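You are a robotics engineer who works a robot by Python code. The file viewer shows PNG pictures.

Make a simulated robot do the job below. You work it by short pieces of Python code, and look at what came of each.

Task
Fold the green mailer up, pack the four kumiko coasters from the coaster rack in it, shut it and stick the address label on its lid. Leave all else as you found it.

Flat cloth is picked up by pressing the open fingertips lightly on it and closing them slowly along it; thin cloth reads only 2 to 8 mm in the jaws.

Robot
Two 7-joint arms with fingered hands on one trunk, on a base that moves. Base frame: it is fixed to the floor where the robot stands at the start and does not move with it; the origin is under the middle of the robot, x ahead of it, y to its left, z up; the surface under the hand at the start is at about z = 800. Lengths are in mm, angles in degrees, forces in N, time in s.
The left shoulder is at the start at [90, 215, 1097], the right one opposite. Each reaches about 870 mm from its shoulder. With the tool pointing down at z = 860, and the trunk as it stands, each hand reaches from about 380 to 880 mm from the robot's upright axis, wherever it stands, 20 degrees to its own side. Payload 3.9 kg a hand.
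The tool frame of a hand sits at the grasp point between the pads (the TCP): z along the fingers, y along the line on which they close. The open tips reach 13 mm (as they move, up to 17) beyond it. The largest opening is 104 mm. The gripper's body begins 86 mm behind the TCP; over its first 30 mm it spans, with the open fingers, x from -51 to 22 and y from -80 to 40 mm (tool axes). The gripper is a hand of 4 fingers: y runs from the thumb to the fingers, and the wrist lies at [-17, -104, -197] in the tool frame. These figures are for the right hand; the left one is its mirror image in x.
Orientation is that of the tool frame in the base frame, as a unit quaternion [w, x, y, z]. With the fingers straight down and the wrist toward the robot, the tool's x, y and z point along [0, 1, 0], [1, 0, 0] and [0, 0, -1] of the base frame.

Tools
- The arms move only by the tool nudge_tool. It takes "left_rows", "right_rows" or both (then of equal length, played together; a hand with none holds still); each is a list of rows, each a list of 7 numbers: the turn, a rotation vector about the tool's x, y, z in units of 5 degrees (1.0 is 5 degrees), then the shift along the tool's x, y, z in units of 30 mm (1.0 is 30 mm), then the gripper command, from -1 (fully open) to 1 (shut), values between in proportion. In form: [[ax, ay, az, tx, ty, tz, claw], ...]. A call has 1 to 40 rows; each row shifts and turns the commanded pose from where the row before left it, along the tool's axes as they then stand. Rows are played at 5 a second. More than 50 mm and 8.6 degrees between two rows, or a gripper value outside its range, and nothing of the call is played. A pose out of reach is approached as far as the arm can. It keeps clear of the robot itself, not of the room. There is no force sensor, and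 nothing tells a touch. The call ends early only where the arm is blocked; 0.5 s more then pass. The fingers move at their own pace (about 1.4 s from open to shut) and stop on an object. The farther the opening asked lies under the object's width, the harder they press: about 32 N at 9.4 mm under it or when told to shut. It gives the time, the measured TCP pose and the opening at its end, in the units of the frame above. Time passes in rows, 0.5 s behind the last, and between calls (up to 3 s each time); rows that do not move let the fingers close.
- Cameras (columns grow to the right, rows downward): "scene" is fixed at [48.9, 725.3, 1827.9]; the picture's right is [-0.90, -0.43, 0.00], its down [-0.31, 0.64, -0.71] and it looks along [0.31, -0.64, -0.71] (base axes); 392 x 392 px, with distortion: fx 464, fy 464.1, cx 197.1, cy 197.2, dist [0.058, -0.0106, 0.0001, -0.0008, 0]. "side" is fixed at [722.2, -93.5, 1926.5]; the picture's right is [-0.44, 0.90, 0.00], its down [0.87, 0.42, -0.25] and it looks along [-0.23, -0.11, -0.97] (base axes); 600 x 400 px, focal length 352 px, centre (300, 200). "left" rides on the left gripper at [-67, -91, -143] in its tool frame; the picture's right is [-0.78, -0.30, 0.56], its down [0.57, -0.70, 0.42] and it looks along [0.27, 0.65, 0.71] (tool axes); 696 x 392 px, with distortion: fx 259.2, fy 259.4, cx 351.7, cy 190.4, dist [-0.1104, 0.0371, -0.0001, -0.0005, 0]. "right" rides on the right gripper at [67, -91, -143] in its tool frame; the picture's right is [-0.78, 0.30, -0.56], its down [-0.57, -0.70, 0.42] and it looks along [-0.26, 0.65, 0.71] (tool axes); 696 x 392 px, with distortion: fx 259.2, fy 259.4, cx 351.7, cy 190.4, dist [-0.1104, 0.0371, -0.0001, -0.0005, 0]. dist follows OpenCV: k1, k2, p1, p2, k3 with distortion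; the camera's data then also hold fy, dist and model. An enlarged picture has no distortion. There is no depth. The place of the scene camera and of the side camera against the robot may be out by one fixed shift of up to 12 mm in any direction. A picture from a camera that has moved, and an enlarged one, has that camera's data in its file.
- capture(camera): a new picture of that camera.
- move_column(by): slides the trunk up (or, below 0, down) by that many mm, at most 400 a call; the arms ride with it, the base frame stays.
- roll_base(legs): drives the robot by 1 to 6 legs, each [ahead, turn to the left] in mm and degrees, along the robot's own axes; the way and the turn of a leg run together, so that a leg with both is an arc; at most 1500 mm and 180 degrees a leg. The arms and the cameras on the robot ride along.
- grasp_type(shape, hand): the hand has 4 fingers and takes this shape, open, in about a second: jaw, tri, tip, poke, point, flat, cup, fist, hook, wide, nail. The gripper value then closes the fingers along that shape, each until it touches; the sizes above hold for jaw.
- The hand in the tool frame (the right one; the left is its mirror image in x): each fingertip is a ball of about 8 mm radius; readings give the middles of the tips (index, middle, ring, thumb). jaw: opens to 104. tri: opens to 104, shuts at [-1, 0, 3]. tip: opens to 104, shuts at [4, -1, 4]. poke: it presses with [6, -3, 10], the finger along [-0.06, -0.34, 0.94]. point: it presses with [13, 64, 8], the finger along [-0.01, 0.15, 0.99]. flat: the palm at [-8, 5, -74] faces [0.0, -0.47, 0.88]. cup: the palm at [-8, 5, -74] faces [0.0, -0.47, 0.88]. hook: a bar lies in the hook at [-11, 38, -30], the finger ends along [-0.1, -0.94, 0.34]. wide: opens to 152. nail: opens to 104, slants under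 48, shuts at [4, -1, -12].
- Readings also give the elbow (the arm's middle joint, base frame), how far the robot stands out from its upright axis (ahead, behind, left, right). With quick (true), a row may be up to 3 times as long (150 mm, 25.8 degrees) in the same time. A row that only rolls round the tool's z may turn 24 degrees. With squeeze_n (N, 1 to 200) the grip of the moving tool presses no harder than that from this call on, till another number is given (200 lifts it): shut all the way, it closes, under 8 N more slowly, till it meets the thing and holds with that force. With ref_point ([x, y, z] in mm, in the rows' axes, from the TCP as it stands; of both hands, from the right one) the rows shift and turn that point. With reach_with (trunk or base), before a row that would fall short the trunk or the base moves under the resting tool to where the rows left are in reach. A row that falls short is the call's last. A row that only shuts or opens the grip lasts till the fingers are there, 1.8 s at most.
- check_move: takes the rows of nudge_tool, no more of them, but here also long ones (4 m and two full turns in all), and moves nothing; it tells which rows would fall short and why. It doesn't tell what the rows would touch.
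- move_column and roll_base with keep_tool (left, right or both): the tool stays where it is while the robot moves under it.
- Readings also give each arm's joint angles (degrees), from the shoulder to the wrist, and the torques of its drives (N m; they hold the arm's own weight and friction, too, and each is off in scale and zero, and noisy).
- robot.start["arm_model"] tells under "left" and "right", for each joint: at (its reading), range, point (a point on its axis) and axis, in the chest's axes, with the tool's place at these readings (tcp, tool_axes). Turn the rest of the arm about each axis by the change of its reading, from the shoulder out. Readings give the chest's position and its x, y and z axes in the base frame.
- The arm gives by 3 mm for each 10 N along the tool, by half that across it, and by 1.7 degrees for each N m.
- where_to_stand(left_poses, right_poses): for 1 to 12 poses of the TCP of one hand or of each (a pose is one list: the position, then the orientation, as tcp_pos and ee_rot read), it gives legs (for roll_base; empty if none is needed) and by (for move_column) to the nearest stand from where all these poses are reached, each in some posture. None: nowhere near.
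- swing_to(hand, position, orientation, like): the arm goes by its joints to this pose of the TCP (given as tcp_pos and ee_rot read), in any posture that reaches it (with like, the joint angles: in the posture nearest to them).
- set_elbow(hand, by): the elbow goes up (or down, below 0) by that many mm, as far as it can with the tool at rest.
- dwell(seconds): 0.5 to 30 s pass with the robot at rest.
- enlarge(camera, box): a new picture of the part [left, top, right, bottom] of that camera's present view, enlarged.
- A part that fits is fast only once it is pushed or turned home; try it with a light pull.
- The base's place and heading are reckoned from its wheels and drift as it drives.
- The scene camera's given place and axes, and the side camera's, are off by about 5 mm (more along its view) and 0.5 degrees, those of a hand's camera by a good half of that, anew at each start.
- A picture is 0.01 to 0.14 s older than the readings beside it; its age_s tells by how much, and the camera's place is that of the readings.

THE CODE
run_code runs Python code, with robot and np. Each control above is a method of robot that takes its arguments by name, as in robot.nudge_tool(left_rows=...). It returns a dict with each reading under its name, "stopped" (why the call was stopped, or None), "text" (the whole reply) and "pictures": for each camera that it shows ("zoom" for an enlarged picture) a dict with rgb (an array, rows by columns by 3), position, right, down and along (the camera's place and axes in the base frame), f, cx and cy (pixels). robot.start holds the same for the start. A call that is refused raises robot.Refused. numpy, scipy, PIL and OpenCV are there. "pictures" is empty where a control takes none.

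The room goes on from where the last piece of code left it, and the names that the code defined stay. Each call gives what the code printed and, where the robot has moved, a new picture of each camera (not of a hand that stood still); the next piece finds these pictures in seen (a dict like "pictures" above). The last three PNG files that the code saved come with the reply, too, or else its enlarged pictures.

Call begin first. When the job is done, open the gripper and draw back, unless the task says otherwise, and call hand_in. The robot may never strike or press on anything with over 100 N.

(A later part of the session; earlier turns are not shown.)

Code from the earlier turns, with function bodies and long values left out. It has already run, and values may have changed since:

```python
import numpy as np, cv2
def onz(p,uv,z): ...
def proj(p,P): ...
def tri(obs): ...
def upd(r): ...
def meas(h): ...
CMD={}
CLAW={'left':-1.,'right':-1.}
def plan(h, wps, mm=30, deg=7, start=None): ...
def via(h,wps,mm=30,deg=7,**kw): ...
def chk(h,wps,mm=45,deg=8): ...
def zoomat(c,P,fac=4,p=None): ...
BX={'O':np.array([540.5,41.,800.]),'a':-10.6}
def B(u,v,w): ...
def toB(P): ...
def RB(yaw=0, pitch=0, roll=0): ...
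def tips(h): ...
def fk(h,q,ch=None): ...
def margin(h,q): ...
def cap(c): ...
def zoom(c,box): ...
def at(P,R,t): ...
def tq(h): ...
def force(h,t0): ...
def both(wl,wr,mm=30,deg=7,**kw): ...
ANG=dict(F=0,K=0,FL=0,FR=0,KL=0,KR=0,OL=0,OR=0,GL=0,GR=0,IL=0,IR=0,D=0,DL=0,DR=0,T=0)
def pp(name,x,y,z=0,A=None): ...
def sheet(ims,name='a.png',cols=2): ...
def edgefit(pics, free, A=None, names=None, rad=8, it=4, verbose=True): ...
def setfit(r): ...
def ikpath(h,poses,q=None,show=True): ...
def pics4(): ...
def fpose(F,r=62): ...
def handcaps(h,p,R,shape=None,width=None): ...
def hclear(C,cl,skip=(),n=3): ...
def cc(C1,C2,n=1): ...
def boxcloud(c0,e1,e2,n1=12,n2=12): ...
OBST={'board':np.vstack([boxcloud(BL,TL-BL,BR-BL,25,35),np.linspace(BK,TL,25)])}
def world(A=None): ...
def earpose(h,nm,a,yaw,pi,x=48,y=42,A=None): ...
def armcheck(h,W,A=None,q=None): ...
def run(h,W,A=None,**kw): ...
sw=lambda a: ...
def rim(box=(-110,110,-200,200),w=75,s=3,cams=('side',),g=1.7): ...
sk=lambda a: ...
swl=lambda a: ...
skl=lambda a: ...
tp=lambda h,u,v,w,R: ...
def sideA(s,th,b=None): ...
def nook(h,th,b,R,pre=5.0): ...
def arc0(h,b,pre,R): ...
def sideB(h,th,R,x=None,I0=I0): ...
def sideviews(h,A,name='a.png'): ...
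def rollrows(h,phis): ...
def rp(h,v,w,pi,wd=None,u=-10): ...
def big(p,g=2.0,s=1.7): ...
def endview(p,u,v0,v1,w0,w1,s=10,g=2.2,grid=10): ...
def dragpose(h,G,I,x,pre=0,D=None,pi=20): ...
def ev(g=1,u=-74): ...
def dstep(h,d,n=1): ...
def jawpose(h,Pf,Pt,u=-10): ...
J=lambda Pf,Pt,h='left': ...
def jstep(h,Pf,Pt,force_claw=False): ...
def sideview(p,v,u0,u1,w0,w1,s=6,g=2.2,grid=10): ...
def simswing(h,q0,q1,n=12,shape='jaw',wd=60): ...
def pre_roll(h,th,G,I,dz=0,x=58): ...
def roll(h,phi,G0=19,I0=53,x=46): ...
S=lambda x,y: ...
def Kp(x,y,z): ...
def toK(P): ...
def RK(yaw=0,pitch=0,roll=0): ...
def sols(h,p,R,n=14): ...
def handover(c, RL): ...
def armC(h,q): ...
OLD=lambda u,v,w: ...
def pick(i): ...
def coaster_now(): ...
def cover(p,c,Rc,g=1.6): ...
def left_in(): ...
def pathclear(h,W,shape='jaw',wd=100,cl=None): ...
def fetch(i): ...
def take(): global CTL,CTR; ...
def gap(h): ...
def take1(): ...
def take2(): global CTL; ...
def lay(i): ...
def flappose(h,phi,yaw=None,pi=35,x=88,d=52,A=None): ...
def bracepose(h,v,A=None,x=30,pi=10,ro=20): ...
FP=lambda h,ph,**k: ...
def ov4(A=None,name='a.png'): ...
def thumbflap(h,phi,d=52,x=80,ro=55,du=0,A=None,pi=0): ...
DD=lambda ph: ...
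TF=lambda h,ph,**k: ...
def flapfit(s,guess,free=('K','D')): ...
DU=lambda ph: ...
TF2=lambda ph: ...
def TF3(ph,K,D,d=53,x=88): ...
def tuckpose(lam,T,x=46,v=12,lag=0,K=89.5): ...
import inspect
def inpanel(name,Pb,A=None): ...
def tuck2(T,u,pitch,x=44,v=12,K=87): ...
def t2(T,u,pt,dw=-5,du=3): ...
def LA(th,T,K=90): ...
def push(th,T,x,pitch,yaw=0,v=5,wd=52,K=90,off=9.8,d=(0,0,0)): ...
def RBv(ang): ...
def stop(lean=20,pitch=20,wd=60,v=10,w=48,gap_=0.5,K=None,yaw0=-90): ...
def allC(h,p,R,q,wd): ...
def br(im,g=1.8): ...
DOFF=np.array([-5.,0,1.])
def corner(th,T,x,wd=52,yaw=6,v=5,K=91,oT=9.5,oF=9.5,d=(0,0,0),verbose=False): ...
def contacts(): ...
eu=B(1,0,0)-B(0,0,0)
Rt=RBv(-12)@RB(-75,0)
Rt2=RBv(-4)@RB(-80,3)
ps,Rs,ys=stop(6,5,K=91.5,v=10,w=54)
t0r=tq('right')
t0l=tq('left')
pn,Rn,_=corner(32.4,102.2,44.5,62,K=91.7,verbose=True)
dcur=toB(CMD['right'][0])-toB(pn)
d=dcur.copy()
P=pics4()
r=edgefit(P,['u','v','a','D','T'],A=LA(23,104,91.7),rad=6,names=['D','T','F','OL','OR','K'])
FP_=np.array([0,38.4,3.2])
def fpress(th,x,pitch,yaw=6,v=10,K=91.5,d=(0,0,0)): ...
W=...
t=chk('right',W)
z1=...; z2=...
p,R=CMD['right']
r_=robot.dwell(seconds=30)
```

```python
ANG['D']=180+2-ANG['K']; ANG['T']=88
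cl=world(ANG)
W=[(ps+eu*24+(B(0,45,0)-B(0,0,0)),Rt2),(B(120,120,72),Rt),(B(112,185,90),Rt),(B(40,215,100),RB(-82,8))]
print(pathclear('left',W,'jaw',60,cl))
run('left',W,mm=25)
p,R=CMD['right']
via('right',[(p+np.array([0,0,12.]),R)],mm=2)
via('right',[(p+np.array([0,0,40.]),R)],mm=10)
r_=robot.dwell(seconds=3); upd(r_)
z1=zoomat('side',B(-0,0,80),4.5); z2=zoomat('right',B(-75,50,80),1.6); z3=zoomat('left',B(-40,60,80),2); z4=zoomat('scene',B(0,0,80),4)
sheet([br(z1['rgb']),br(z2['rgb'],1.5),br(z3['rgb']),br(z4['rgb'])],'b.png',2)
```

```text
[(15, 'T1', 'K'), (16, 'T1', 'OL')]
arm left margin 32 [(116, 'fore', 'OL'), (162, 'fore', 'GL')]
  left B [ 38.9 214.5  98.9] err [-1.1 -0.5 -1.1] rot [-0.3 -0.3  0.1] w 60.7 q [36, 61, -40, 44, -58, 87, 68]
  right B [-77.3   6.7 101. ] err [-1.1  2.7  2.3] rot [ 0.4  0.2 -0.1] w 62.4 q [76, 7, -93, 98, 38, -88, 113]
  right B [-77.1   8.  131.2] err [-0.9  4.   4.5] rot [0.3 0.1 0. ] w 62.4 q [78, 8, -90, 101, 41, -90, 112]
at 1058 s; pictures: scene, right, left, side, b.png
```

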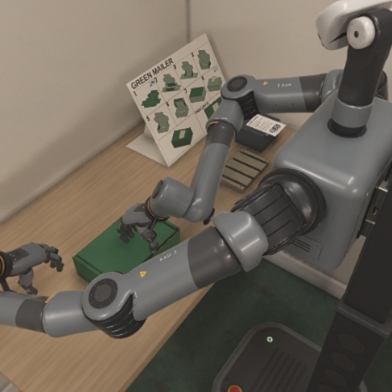

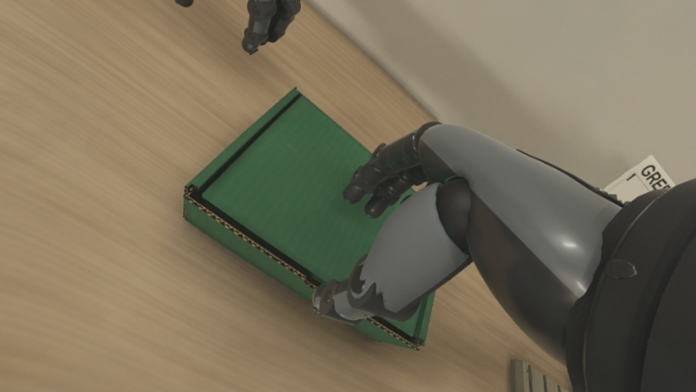

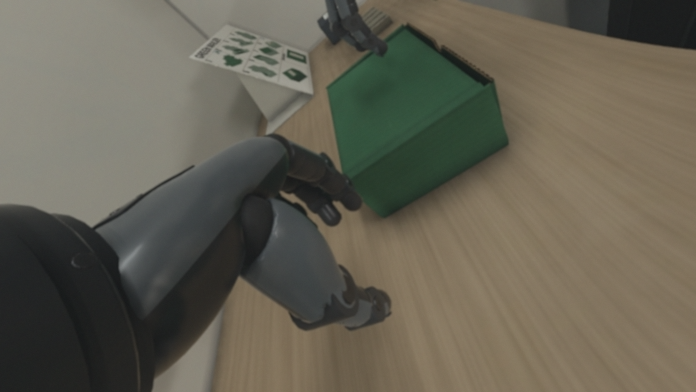

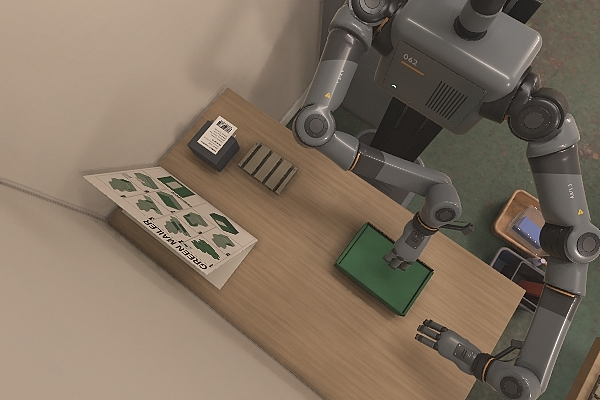

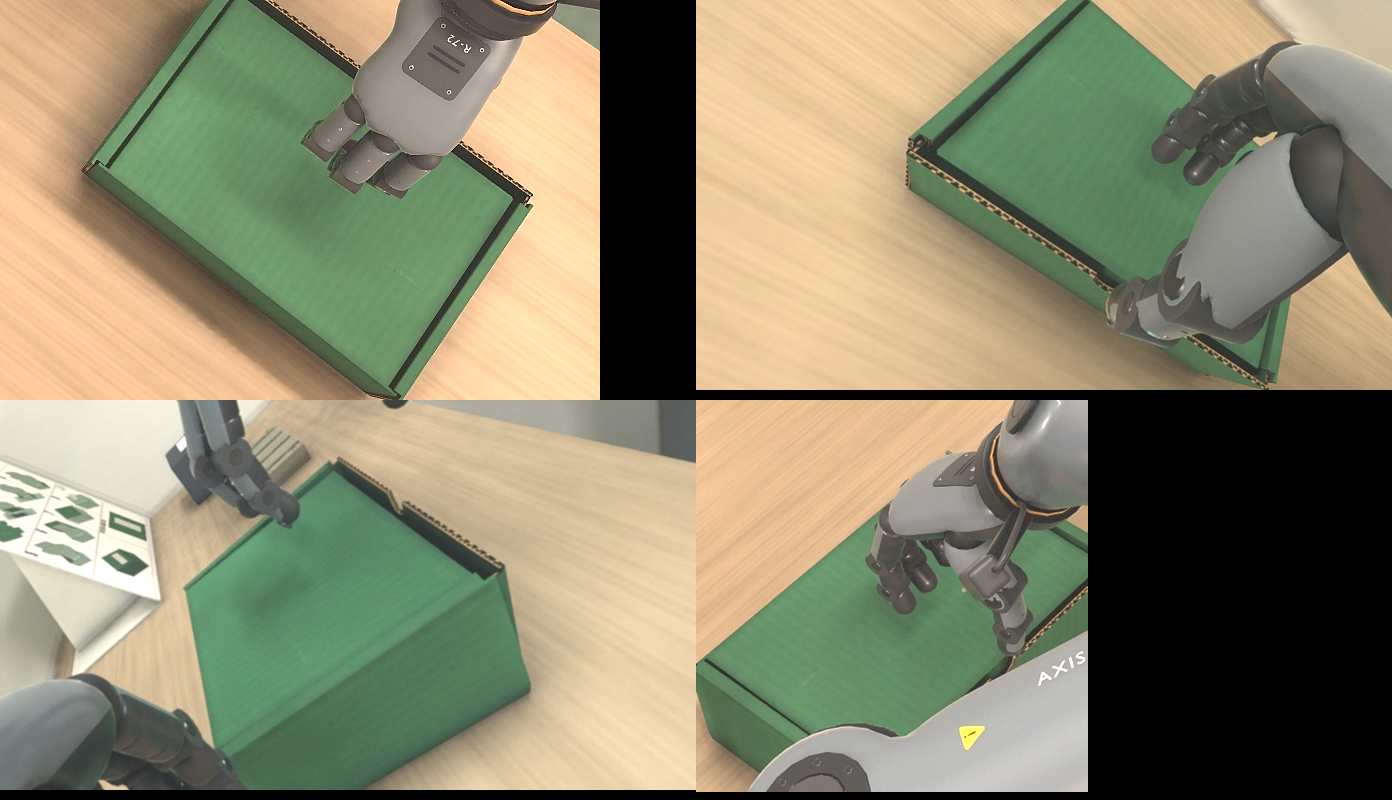

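```python
P=pics4()
r=edgefit(P,['u','v','a','F','K'],A=dict(ANG),rad=5,names=['F','OL','OR','K']); setfit(r); print(BX,{k:round(float(ANG[k]),1) for k in 'FKDT'})
zs=zoom('side',[170,105,270,172]); zc=zoom('scene',[228,98,293,163])
print(zs['rgb'].shape,zc['rgb'].shape)
zb=zoom('side',[120,165,220,232])
from PIL import Image
def up(im,k): return np.array(Image.fromarray(im).resize((int(im.shape[1]*k),int(im.shape[0]*k)),Image.LANCZOS))
Image.fromarray(up(br(zs['rgb'],1.3),2)).save('a.png'); Image.fromarray(up(br(zc['rgb'],1.3),2.5)).save('b.png'); Image.fromarray(up(br(zb['rgb'],1.3)[::-1,::-1],2)).save('c.png')
```

```text
fit {'u': -10.8, 'v': 1.6, 'a': 2.8, 'F': 13.7, 'K': 1.3} n [52, 44, 29, 54] med 0.62
{'O': array([557.8,  99.3, 800. ]), 'a': np.float64(-12.578733193358683)} {'F': 99.6, 'K': 93.0, 'D': 90.3, 'T': 88.0}
(400, 600, 3) (392, 392, 3)
at 1058 s; pictures: a.png, b.png, c.png
```

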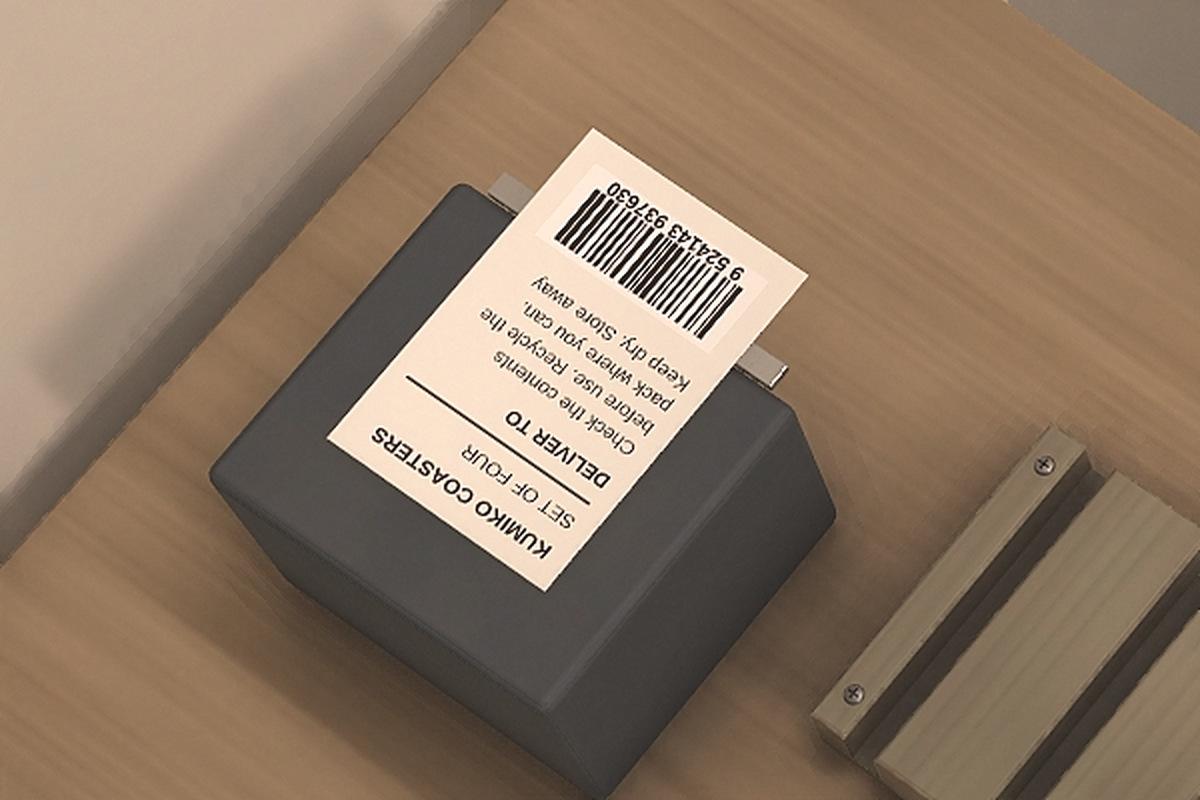

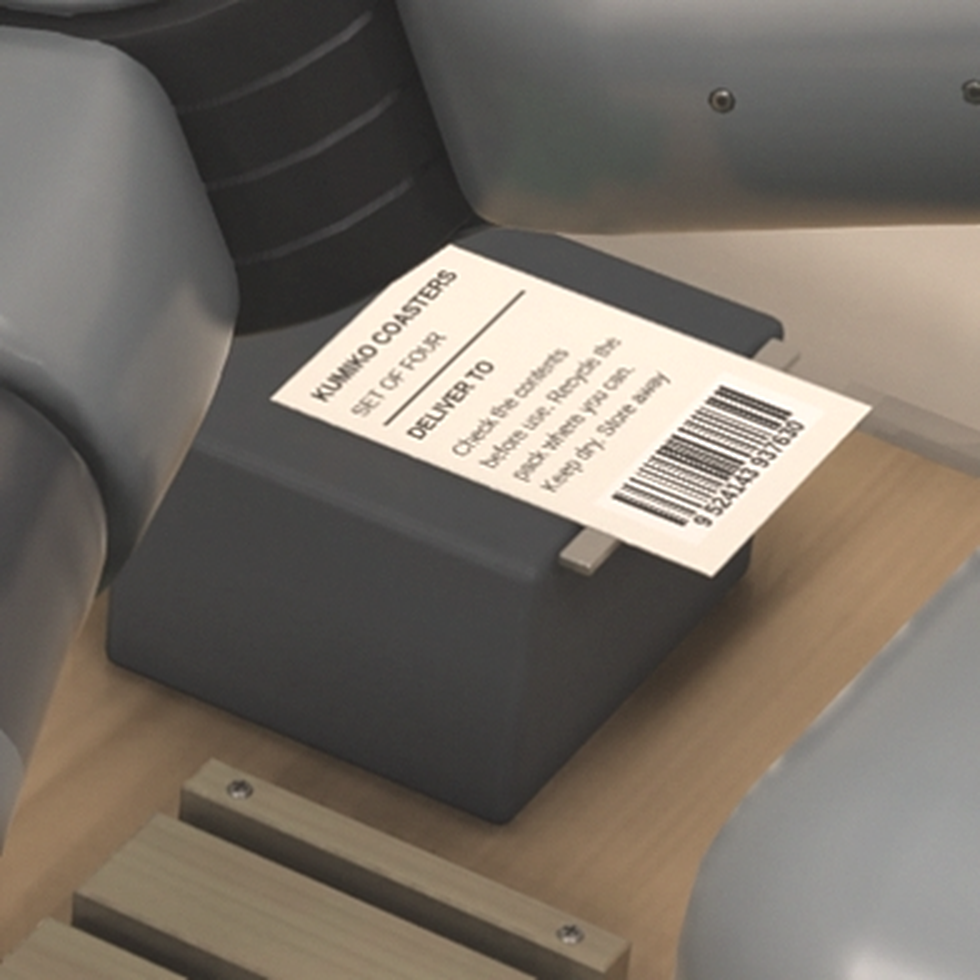

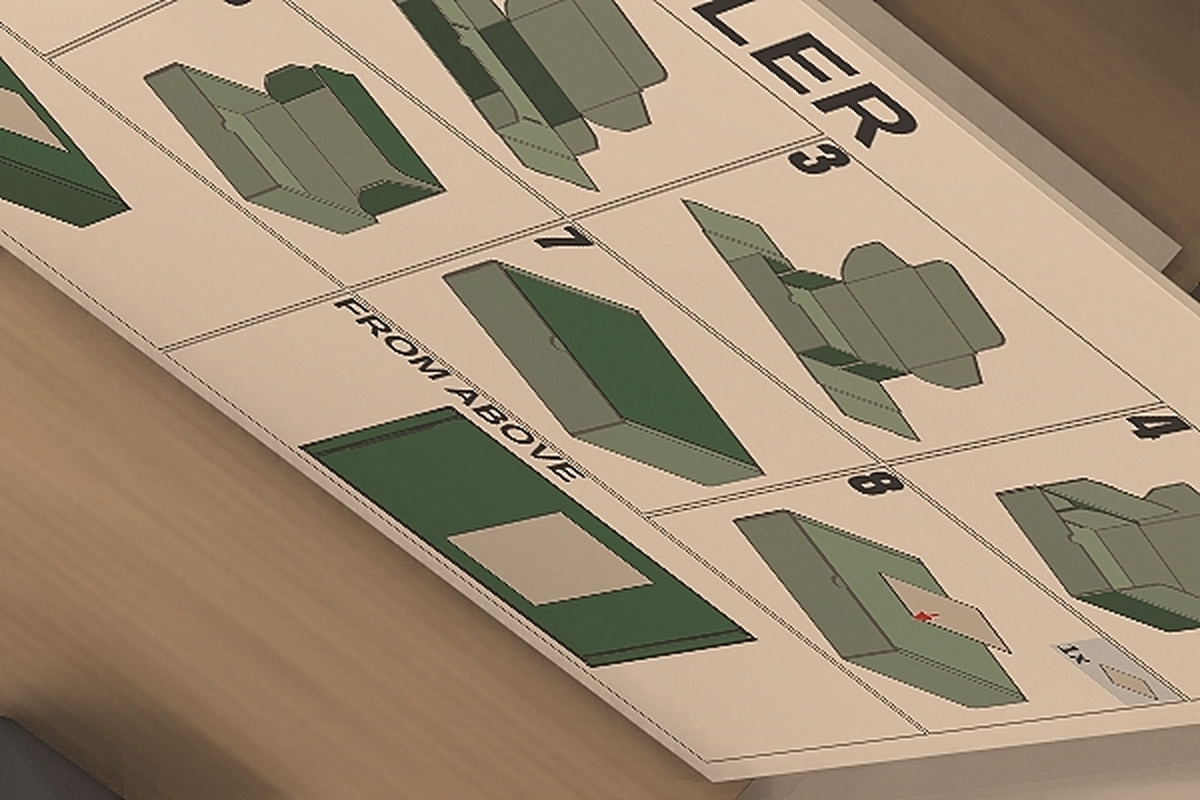

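```python
BX['O']=np.array([567.8,94.9,800.]); BX['a']=-15.2; ANG['F']=86.; ANG['K']=91.5; ANG['D']=90.
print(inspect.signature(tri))
def s_(p,k): return ((p[0]+.5)/k-.5,(p[1]+.5)/k-.5)
pts={'nr':((592,128),(872,405)),'nl':((808,274),(712,577)),'fl':((545,591),(271,399)),'fr':((327,438),(450,244)),'barL':((789,366),(589,567))}
LB={}
for k,(a,b) in pts.items():
    try: Pw,e=tri([(zs,s_(a,2)),(zc,s_(b,2.5))])
    except Exception as ex: Pw,e=tri([zs,zc],[s_(a,2),s_(b,2.5)])
    LB[k]=Pw; print(k,Pw.round(1),'K',toK(Pw).round(1),np.round(e,1))
print([round(np.linalg.norm(LB[a]-LB[b]),1) for a,b in [('nr','nl'),('fr','fl'),('nr','fr'),('nl','fl')]])
```

```text
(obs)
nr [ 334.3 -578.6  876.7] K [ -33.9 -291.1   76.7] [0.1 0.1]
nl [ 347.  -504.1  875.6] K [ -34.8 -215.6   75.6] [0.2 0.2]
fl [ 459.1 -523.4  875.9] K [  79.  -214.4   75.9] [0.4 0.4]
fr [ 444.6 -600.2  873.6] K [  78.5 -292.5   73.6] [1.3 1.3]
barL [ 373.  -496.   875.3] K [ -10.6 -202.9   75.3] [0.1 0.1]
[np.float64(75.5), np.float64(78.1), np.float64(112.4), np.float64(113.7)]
at 1058 s; pictures: none, as the robot has not moved
```

```python
r=edgefit(pics4(),['u','v','a'],A=dict(ANG),rad=3,it=3); setfit(r); print(BX)
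def ovl(pic,segs,g=1.5,col=(255,0,255)):
    im=br(pic['rgb'],g).copy()
    for s in segs:
        s=np.array(s,float); Pw=np.array([B(*(a+(b-a)*t)) for a,b in zip(s[:-1],s[1:]) for t in np.linspace(0,1,12)])
        uv=np.array([proj(pic,q) for q in Pw]).reshape(-1,2)
        cv2.polylines(im,[np.round(uv*16).astype(np.int32)],False,col,1,cv2.LINE_AA,4)
    return im
def boxsegs():
    lid=[pp('D',x,y,-1.5) for x,y in [(0,109.3),(150,109.3),(150,-109.3),(0,-109.3),(0,109.3)]]
    fr=[pp('F',x,y,-1.5) for x,y in [(0,120),(79,120),(79,-120),(0,-120),(0,120)]]
    bk=[pp('K',x,y,-1.5) for x,y in [(0,120),(79,120),(79,-120),(0,-120),(0,120)]]
    return [lid,fr,bk]
ims=[ovl(z,boxsegs()) for z in (zoomat('side',B(0,0,60),4.2),zoomat('scene',B(0,0,60),3.3),cap('left'),cap('right'))]
sheet(ims,'a.png',2)
```

```text
fit {'u': -2.2, 'v': 0.0, 'a': 1.6} n [48, 35, 116, 78] med 1.4
{'O': array([565.7,  95.5, 800. ]), 'a': np.float64(-13.572071191025497)}
at 1058 s; pictures: a.png
```

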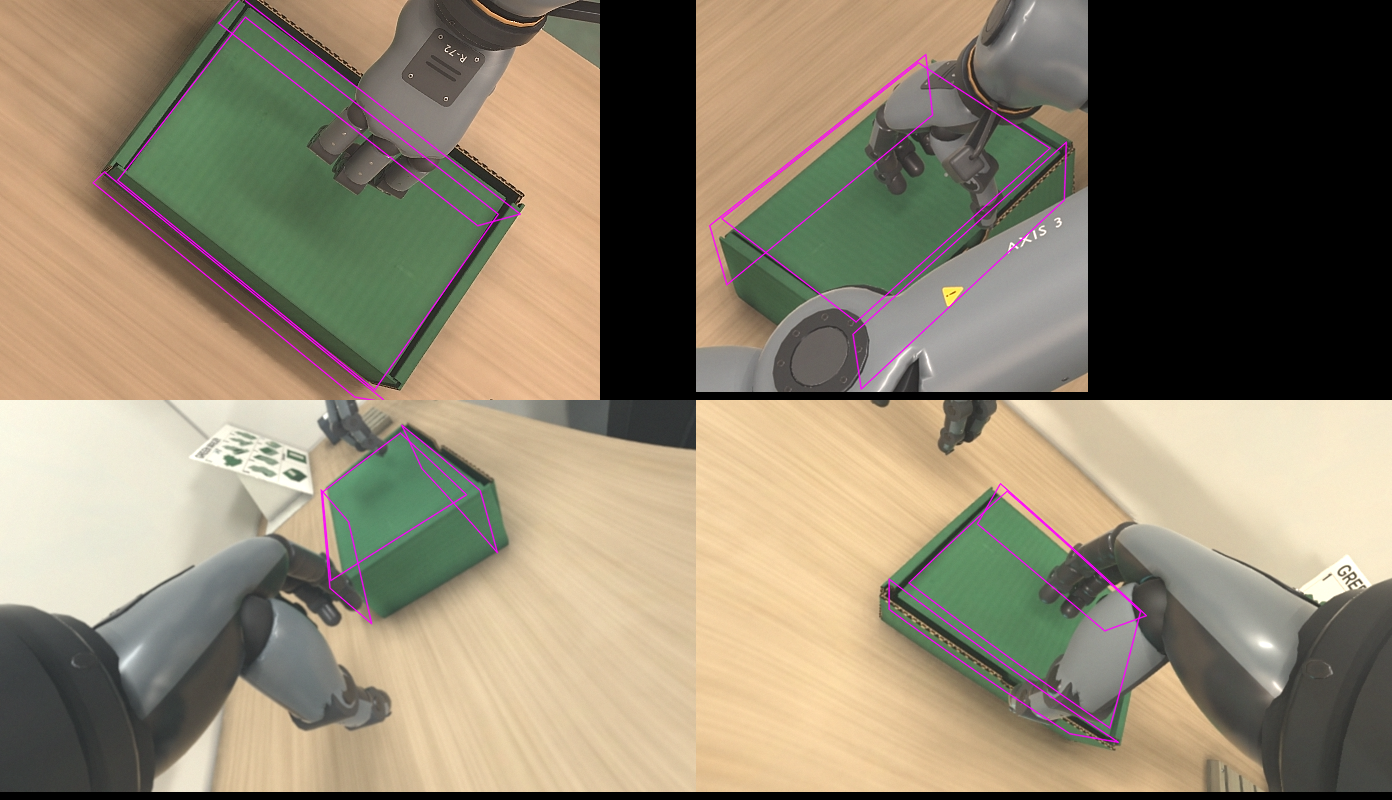

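```python
BX['O']=B(-10,0,0); BX['a']=-13.5
r=edgefit(pics4(),['u','v','a'],A=dict(ANG),rad=4,it=4); setfit(r); print(BX)
ims=[ovl(z,boxsegs()) for z in (zoomat('side',B(0,0,60),4.2),zoomat('scene',B(0,0,60),3.3),zoomat('left',B(0,50,60),1.7),zoomat('right',B(-20,20,60),1.5))]
sheet(ims,'a.png',2)
```

```text
fit {'u': -1.3, 'v': -0.4, 'a': 1.4} n [142, 212, 258, 150] med 0.98
{'O': array([554.6,  97.8, 800. ]), 'a': np.float64(-12.112679728057829)}
at 1058 s; pictures: a.png
```

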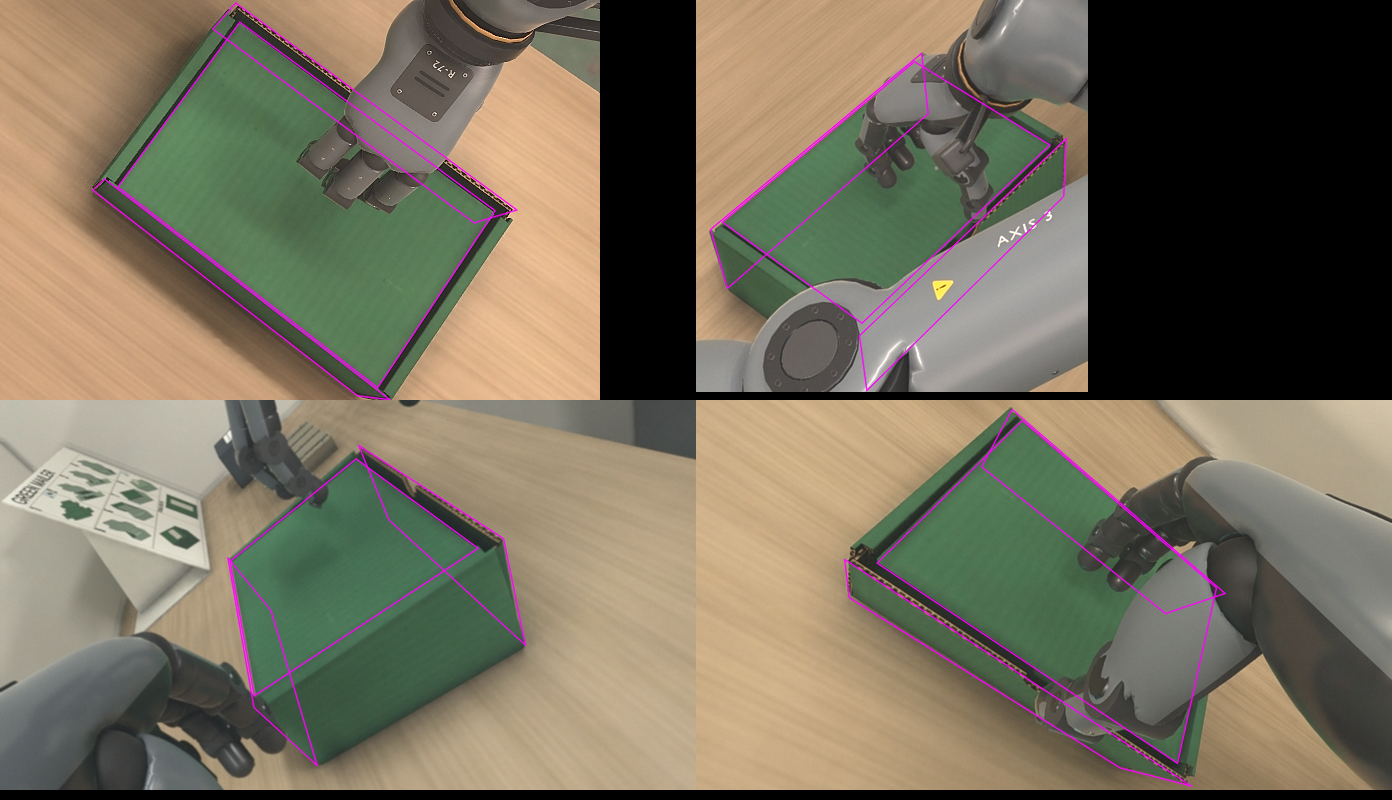

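```python
ps,Rs,ys=stop(6,5,K=91.5,v=20,w=54); eu=B(1,0,0)-B(0,0,0); ev=B(0,1,0)-B(0,0,0)
Rt=RBv(-12)@RB(-75,0); Rt2=RBv(-4)@RB(-80,3)
cl=world(ANG)
WL=[(B(112,185,90),Rt),(B(120,120,72),Rt),(ps+eu*24+ev*45,Rt2),(ps+eu*8,Rs),(ps,Rs)]
print(pathclear('left',WL[:-1],'jaw',60,cl)); print(chk('left',WL))
THw=np.array([-0.2,-39.1,2.6])
Rf=RB(10,25)
def fw(u,w=63,v=28): return at(B(u,v,w),Rf,THw),Rf
WR=[(fw(-115,110)[0],Rf),fw(-110),fw(-97)]
print(pathclear('right',WR,'jaw',62,cl)); print(chk('right',WR))
qr=ikpath('right',WR)
ql=ikpath('left',WL)
print(cc(allC('left',ps,Rs,ql,60),allC('right',WR[-1][0],Rf,qr,62),2), hclear(handcaps('right',*fw(-85),'jaw',62),cl,n=4))
```

```text
[(7, 'T1', 'K'), (13, 'T1', 'D')]
every row is in reach
left fingertips at the last pose, as now bent (base frame): [[633.0, 61.0, 858.0], [653.0, 60.0, 856.0], [676.0, 58.0, 858.0], [649.0, 137.0, 852.0]]
[(6, 'T2', 'F'), (10, 'I2', 'D')]
every row is in reach
right fingertips at the last pose, as now bent (base frame): [[536.0, 155.0, 897.0], [536.0, 134.0, 897.0], [534.0, 112.0, 901.0], [464.0, 148.0, 865.0]]
   [-81.  34. 129.] q [ 63.  -0. -99.  97.  -1. -99. 110.] e 0.0 m 16 wr [-253.  -13.  263.] el [-146. -342.  301.]
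   [-76.  34.  82.] q [ 38.  -3. -91.  86. -25. -89.  95.] e 0.0 m 20 wr [-248.  -13.  216.] el [-225. -358.  214.]
   [-63.  34.  82.] q [ 28.  -5. -83.  83. -36. -83.  86.] e 0.0 m 18 wr [-235.  -13.  216.] el [-267. -355.  191.]
   [112. 185.  90.] q [ 32.  65. -41.  59. -58.  63.  77.] e 0.0 m 52 wr [ 60. 290. 280.] el [-275.  266.  347.]
   [120. 120.  72.] q [ 34.  63. -47.  65. -60.  55.  83.] e 0.0 m 60 wr [ 68. 225. 262.] el [-264.  258.  341.]
   [115.  66.  58.] q [ 42.  57. -56.  60. -58.  61.  85.] e 0.0 m 54 wr [ 98. 182. 248.] el [-229.  233.  337.]
   [99. 21. 58.] q [ 48.  52. -63.  56. -55.  67.  90.] e 0.0 m 48 wr [120. 143. 243.] el [-202.  211.  340.]
   [91. 21. 58.] q [ 48.  54. -66.  59. -53.  65.  90.] e 0.0 m 50 wr [112. 143. 243.] el [-207.  218.  346.]
[(83, 'cam', 'I0'), (84, 'cam', 'I1')] [(-6, 'T2', 'F'), (2, 'T1', 'F'), (10, 'I2', 'D'), (10, 'M2', 'D')]
at 1058 s; pictures: scene, side
```

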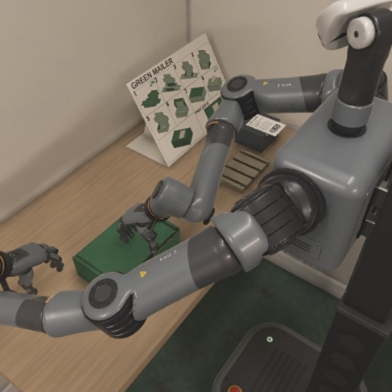

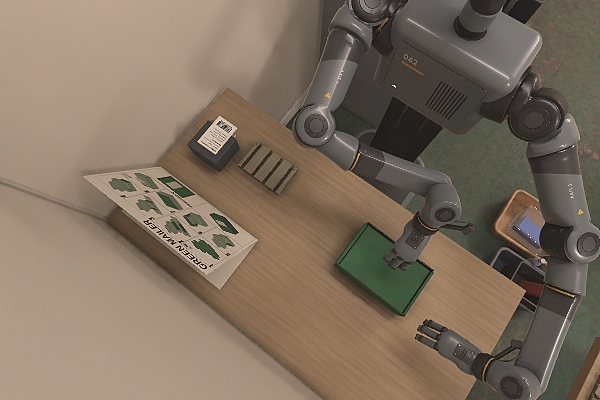

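```python
via('right',WR,mm=20)
via('left',WL[:-1],mm=25); via('left',WL[-1:],mm=4)
t0r=tq('right'); t0l=tq('left')
WR2=plan('right',[fw(-83)],3,3); n=len(WR2)
both([(ps-eu*2*(i+1)/n,Rs,CLAW['left']) for i in range(n)],WR2)
print(force('right',t0r),force('left',t0l), toB(tips('right')[3]).round(1))
z1=zoomat('side',B(-0,0,80),4.2); z2=zoomat('right',B(-75,80,70),2.2)
sheet([ovl(z1,boxsegs()),br(z2['rgb'],1.5)],'b.png',2)
```

```text
right B [-63.9  36.9  84.8] err [-0.7  2.8  2.9] rot [-0.   0.5  0. ] w 62.4 q [70, -2, -107, 91, 6, -93, 120]
  left B [97.5 19.3 58.7] err [-1.3 -1.5  0.7] rot [-0.  -0.2 -0.2] w 60.7 q [42, 48, -48, 55, -68, 72, 93]
  left B [89.4 20.1 57.7] err [-1.5 -0.8 -0.3] rot [-0.  -0.2 -0.1] w 60.8 q [40, 50, -48, 58, -68, 71, 94]
  left B [88.  19.3 59.2] err [-0.8 -1.5  1.2] rot [-0.  -0.2 -0.2] w 57.9 q [40, 50, -48, 59, -68, 71, 94]
  right B [-51.2  36.1  84.5] err [-2.   1.9  2.6] rot [0.1 0.5 0.1] w 63.4 q [71, -1, -106, 91, 6, -91, 120]
[-2.7  0.6  0.3] [ 2.3  0.  -0.1] [-87.3  29.7  63.4]
at 1065 s; pictures: scene, right, left, side, b.png
```

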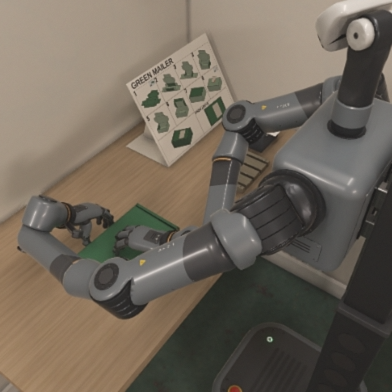

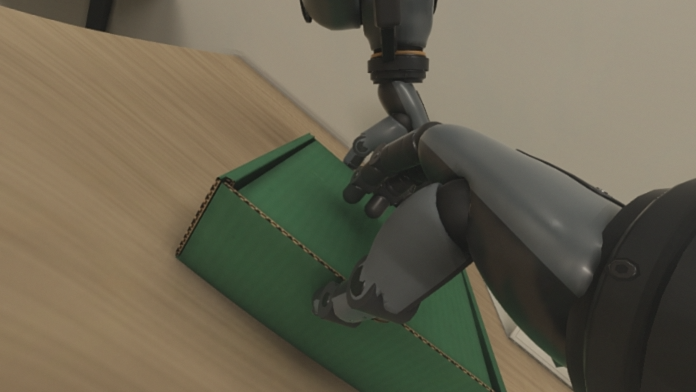

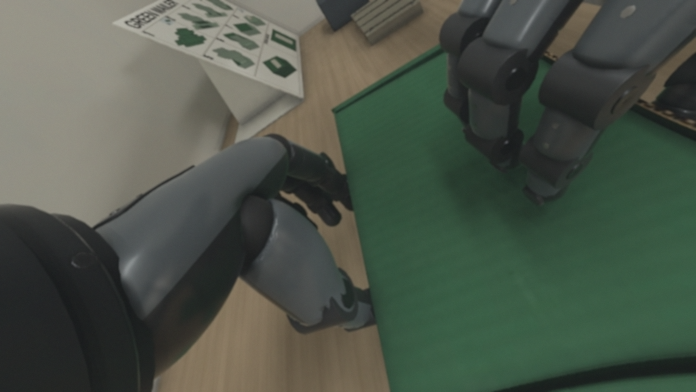

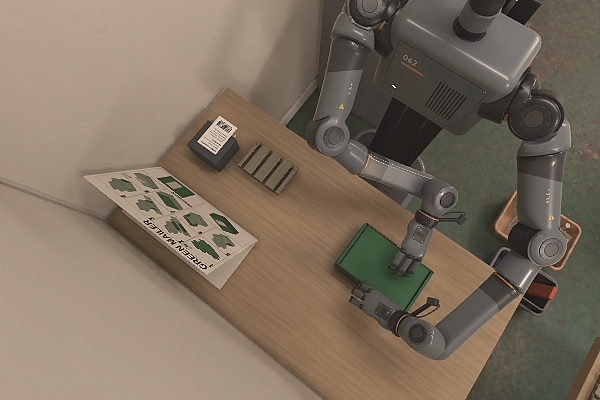

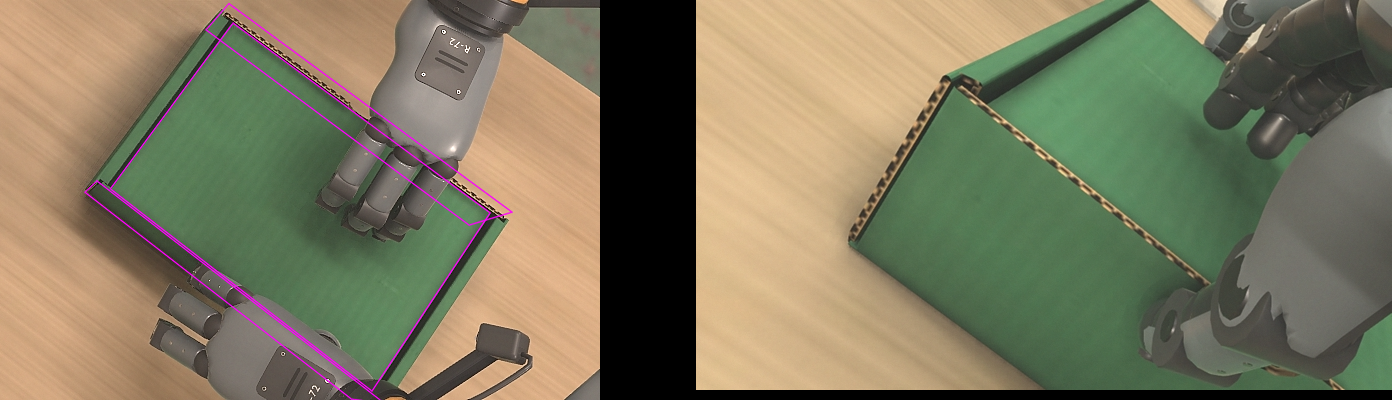

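```python
via('right',[fw(-81)],mm=2)
r_=robot.dwell(seconds=30); upd(r_)
print(force('right',t0r),force('left',t0l))
both(plan('left',[(ps+eu*10,Rs)],3,3),plan('right',[fw(-94)],3.3,3))
via('right',[fw(-115),(fw(-120,130)[0],Rf)],mm=20)
via('left',[(ps+eu*24+ev*45,Rt2),(B(120,120,72),Rt),(B(112,185,90),Rt),(B(40,215,100),RB(-82,8))],mm=25)
r_=robot.dwell(seconds=3); upd(r_)
ANG['F']=89.
r=edgefit(pics4(),['u','v','a'],A=dict(ANG),rad=4,it=4); setfit(r); print(BX)
ims=[ovl(z,boxsegs()) for z in (zoomat('side',B(0,0,60),4.2),zoomat('scene',B(0,0,60),3.3),zoomat('left',B(0,50,60),1.7),zoomat('right',B(-20,20,60),1.5))]
sheet(ims,'a.png',2)
```

```text
right B [-50.2  36.6  85.2] err [-2.9  2.5  3.3] rot [0.2 0.6 0.2] w 62.9 q [71, -1, -106, 91, 6, -91, 119]
[-6.   0.7 -1.3] [ 5.4  0.3 -0.3]
  left B [98.2 19.8 58.3] err [-2.7 -1.1  0.3] rot [-0.  -0.2 -0.1] w 60.7 q [42, 48, -48, 55, -68, 72, 93]
  right B [-60.7  35.8  85.3] err [-0.5  1.6  3.4] rot [0.1 0.5 0.1] w 61.6 q [70, -1, -106, 91, 6, -92, 120]
  right B [-86.6  36.8 152.3] err [-0.4  2.6  3.4] rot [0.1 0.5 0.1] w 62.5 q [68, 0, -98, 101, 4, -102, 111]
  left B [ 37.6 213.5  99.3] err [-2.4 -1.5 -0.7] rot [-0.3  0.2  0.2] w 60.7 q [27, 66, -35, 55, -57, 82, 73]
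fit {'u': 1.7, 'v': 1.1, 'a': 0.5} n [193, 205, 298, 235] med 1.02
{'O': array([556.5,  98.5, 800. ]), 'a': np.float64(-11.658402587963739)}
at 1104 s; pictures: scene, right, left, side, a.png
```

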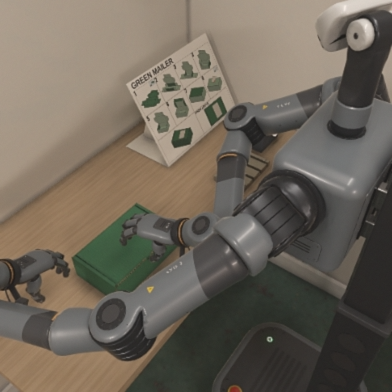

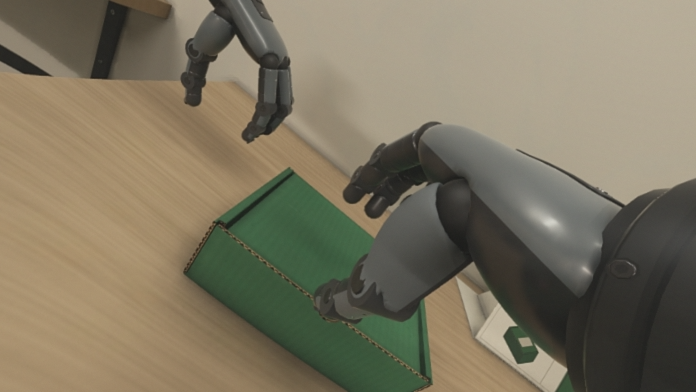

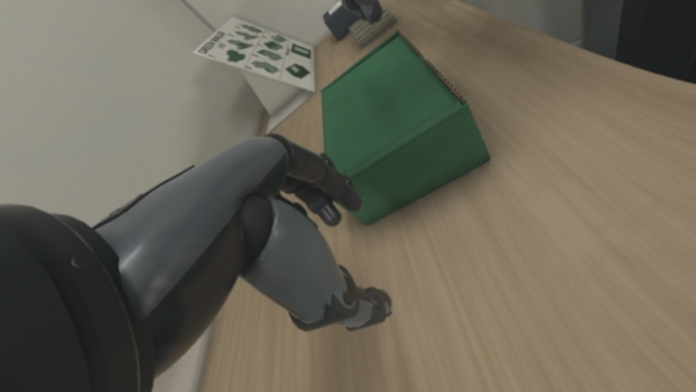

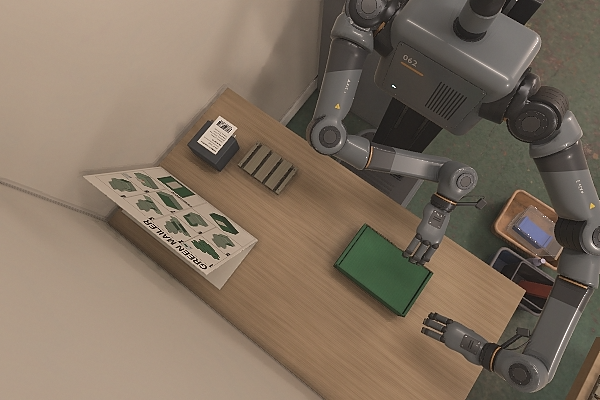

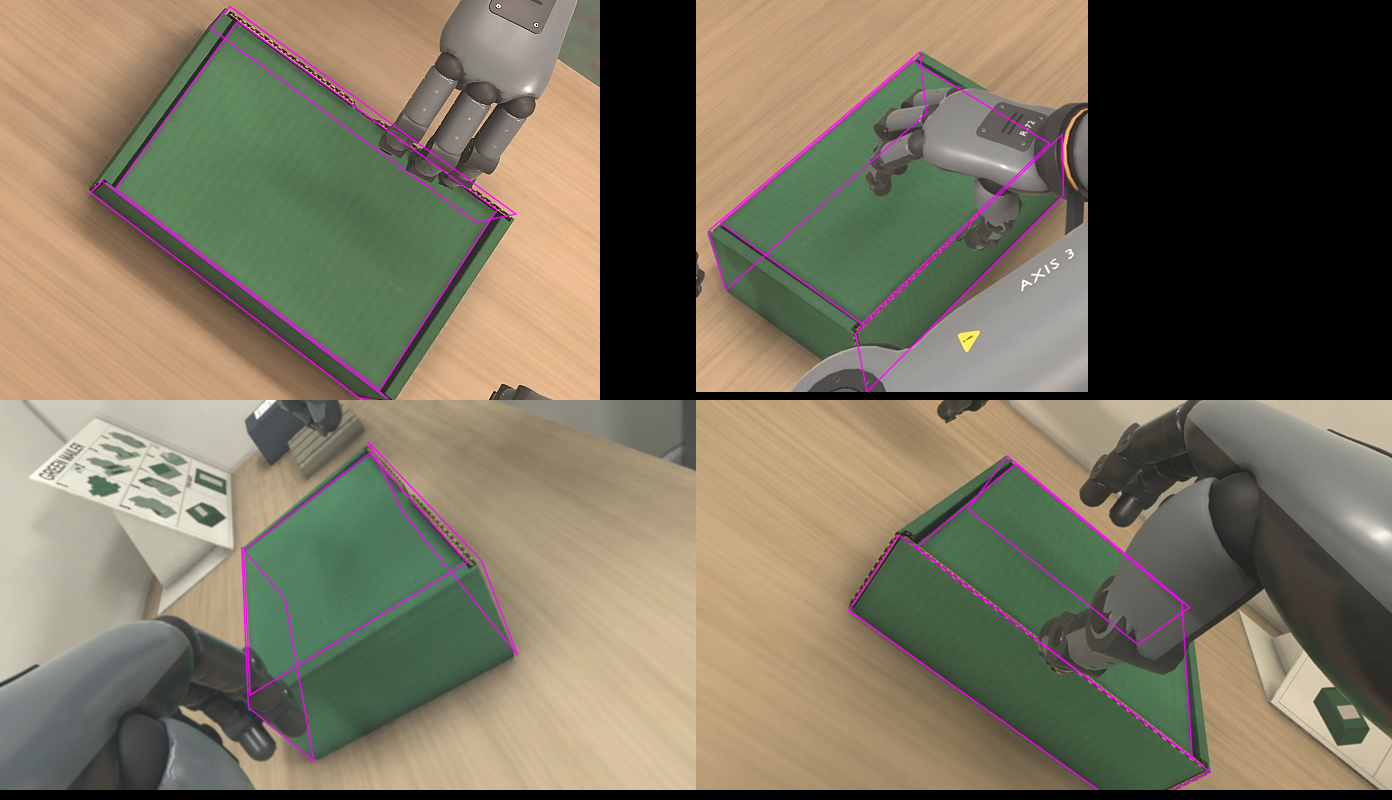

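```python
sd=cap('side')
for px in [(228,88),(300,137),(400,205),(526,290)]:
    Pw=onz(sd,px,800) ; print(px,Pw.round(),'K',toK(Pw).round(),'B',toB(Pw).round())
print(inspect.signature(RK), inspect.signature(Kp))
print({k:(toK(v).min(0).round(),toK(v).max(0).round()) for k,v in OBST.items()} if True else '')
for pt in (55,62,70,78):
  for yw in (0,-20):
    R=RK(yw,pt); p=Kp(-24,-253.4,76)
    C=handcaps('right',p,R,'jaw',30)
    low={k:(toK(B(*(a if a[2]<b[2] else b))).round().tolist(),r) for k,(a,b,r) in C.items() if k in('fl','cam','T0')}
    S_=sols('right',p,R,10)
    print(pt,yw,low)
    for s in S_: 
        pts=fk('right',s)[2]; print('     ',s.round(),round(margin('right',s)),'el',toK(pts[3]).round(),hclear(armC('right',s),{k:v for k,v in world().items() if k in('wall','printer','rack')},n=2))
```

```text
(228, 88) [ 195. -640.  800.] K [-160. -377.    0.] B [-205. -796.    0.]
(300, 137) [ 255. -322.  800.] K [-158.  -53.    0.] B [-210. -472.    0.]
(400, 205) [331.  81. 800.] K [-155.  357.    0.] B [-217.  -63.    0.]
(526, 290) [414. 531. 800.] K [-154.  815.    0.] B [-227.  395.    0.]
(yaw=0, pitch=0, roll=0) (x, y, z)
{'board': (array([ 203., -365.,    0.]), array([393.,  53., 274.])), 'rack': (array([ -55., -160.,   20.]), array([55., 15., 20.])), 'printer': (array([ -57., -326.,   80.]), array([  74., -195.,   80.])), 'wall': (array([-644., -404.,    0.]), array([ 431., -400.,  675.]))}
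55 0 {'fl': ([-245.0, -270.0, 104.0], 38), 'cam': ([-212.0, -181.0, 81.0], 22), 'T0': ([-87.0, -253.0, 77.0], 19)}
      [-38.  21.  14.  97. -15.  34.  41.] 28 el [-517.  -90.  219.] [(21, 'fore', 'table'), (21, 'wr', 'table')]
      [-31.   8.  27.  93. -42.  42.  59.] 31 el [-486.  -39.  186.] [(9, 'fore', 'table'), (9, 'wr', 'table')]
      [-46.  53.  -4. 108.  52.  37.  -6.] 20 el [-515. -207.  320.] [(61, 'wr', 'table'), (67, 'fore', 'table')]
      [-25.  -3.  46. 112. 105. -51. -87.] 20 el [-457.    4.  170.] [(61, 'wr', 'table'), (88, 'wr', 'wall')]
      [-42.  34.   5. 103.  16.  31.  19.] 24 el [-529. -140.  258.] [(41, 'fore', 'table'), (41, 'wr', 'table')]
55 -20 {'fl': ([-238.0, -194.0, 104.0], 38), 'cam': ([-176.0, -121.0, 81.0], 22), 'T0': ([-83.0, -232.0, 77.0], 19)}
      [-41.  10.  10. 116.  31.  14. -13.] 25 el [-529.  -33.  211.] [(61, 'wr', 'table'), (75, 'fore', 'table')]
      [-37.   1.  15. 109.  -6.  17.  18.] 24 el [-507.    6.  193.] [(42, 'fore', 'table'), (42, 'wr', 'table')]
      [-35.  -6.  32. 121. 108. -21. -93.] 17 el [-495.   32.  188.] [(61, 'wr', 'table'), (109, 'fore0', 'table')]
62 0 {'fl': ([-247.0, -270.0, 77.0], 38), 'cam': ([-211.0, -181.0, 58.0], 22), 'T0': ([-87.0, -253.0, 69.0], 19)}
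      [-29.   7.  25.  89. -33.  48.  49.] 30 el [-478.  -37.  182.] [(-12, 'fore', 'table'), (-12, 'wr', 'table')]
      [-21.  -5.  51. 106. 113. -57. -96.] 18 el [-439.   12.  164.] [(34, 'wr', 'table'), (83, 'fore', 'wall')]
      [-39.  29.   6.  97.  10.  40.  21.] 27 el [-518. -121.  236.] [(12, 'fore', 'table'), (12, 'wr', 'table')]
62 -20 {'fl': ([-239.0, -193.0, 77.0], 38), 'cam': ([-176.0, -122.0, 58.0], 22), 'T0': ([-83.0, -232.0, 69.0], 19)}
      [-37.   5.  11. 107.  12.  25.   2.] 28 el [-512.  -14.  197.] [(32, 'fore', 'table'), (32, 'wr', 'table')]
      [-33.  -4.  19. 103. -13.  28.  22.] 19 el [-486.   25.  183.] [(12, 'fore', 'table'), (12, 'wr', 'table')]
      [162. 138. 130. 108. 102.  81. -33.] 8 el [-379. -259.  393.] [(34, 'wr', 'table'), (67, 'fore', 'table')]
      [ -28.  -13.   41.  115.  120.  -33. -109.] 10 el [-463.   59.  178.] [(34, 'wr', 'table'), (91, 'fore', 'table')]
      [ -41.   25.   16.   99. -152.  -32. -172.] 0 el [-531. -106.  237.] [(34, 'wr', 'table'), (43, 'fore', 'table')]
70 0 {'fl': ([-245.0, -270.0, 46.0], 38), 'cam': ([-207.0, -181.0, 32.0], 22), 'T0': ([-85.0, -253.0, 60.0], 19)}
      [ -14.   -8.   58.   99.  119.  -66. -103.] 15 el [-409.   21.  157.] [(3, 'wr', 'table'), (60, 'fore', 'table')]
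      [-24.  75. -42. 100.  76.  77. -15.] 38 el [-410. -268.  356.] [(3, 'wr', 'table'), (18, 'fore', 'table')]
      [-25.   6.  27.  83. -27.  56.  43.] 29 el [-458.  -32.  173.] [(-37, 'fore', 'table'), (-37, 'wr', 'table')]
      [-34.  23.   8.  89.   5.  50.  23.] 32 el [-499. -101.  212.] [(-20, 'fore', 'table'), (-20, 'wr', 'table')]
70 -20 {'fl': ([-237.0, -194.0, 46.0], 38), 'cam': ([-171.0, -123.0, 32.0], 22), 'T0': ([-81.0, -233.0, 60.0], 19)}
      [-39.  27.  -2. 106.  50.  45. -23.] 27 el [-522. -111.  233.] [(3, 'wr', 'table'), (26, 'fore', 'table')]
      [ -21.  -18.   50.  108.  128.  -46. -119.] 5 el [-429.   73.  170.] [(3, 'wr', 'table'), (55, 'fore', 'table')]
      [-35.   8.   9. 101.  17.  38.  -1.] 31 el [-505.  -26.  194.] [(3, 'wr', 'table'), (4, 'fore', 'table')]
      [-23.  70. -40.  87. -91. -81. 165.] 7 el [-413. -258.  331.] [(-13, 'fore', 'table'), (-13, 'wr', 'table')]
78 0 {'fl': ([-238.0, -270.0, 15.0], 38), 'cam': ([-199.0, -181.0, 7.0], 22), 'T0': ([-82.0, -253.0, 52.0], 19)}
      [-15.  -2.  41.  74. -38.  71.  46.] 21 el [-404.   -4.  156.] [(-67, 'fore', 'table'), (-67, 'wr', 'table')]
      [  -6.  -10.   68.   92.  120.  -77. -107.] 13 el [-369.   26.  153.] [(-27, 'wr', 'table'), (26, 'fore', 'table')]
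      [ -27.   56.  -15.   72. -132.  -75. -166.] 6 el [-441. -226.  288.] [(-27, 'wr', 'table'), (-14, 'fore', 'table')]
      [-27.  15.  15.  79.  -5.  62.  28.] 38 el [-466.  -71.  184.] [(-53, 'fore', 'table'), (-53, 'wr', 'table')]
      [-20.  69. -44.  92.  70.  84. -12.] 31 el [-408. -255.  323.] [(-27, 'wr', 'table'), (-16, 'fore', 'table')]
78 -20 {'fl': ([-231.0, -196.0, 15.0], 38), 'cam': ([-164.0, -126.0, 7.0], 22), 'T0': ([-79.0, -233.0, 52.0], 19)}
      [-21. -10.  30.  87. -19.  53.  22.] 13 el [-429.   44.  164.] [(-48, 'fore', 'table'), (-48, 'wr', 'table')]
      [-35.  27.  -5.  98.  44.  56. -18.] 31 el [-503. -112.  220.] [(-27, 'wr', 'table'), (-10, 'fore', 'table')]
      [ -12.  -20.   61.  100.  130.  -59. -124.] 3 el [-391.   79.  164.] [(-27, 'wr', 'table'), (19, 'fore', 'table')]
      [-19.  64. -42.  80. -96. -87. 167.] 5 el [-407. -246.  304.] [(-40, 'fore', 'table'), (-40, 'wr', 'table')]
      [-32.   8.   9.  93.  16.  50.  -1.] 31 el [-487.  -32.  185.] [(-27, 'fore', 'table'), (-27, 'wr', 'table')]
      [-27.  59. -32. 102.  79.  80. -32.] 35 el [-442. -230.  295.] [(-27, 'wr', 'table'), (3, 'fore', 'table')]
at 1104 s; pictures: none, as the robot has not moved
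```

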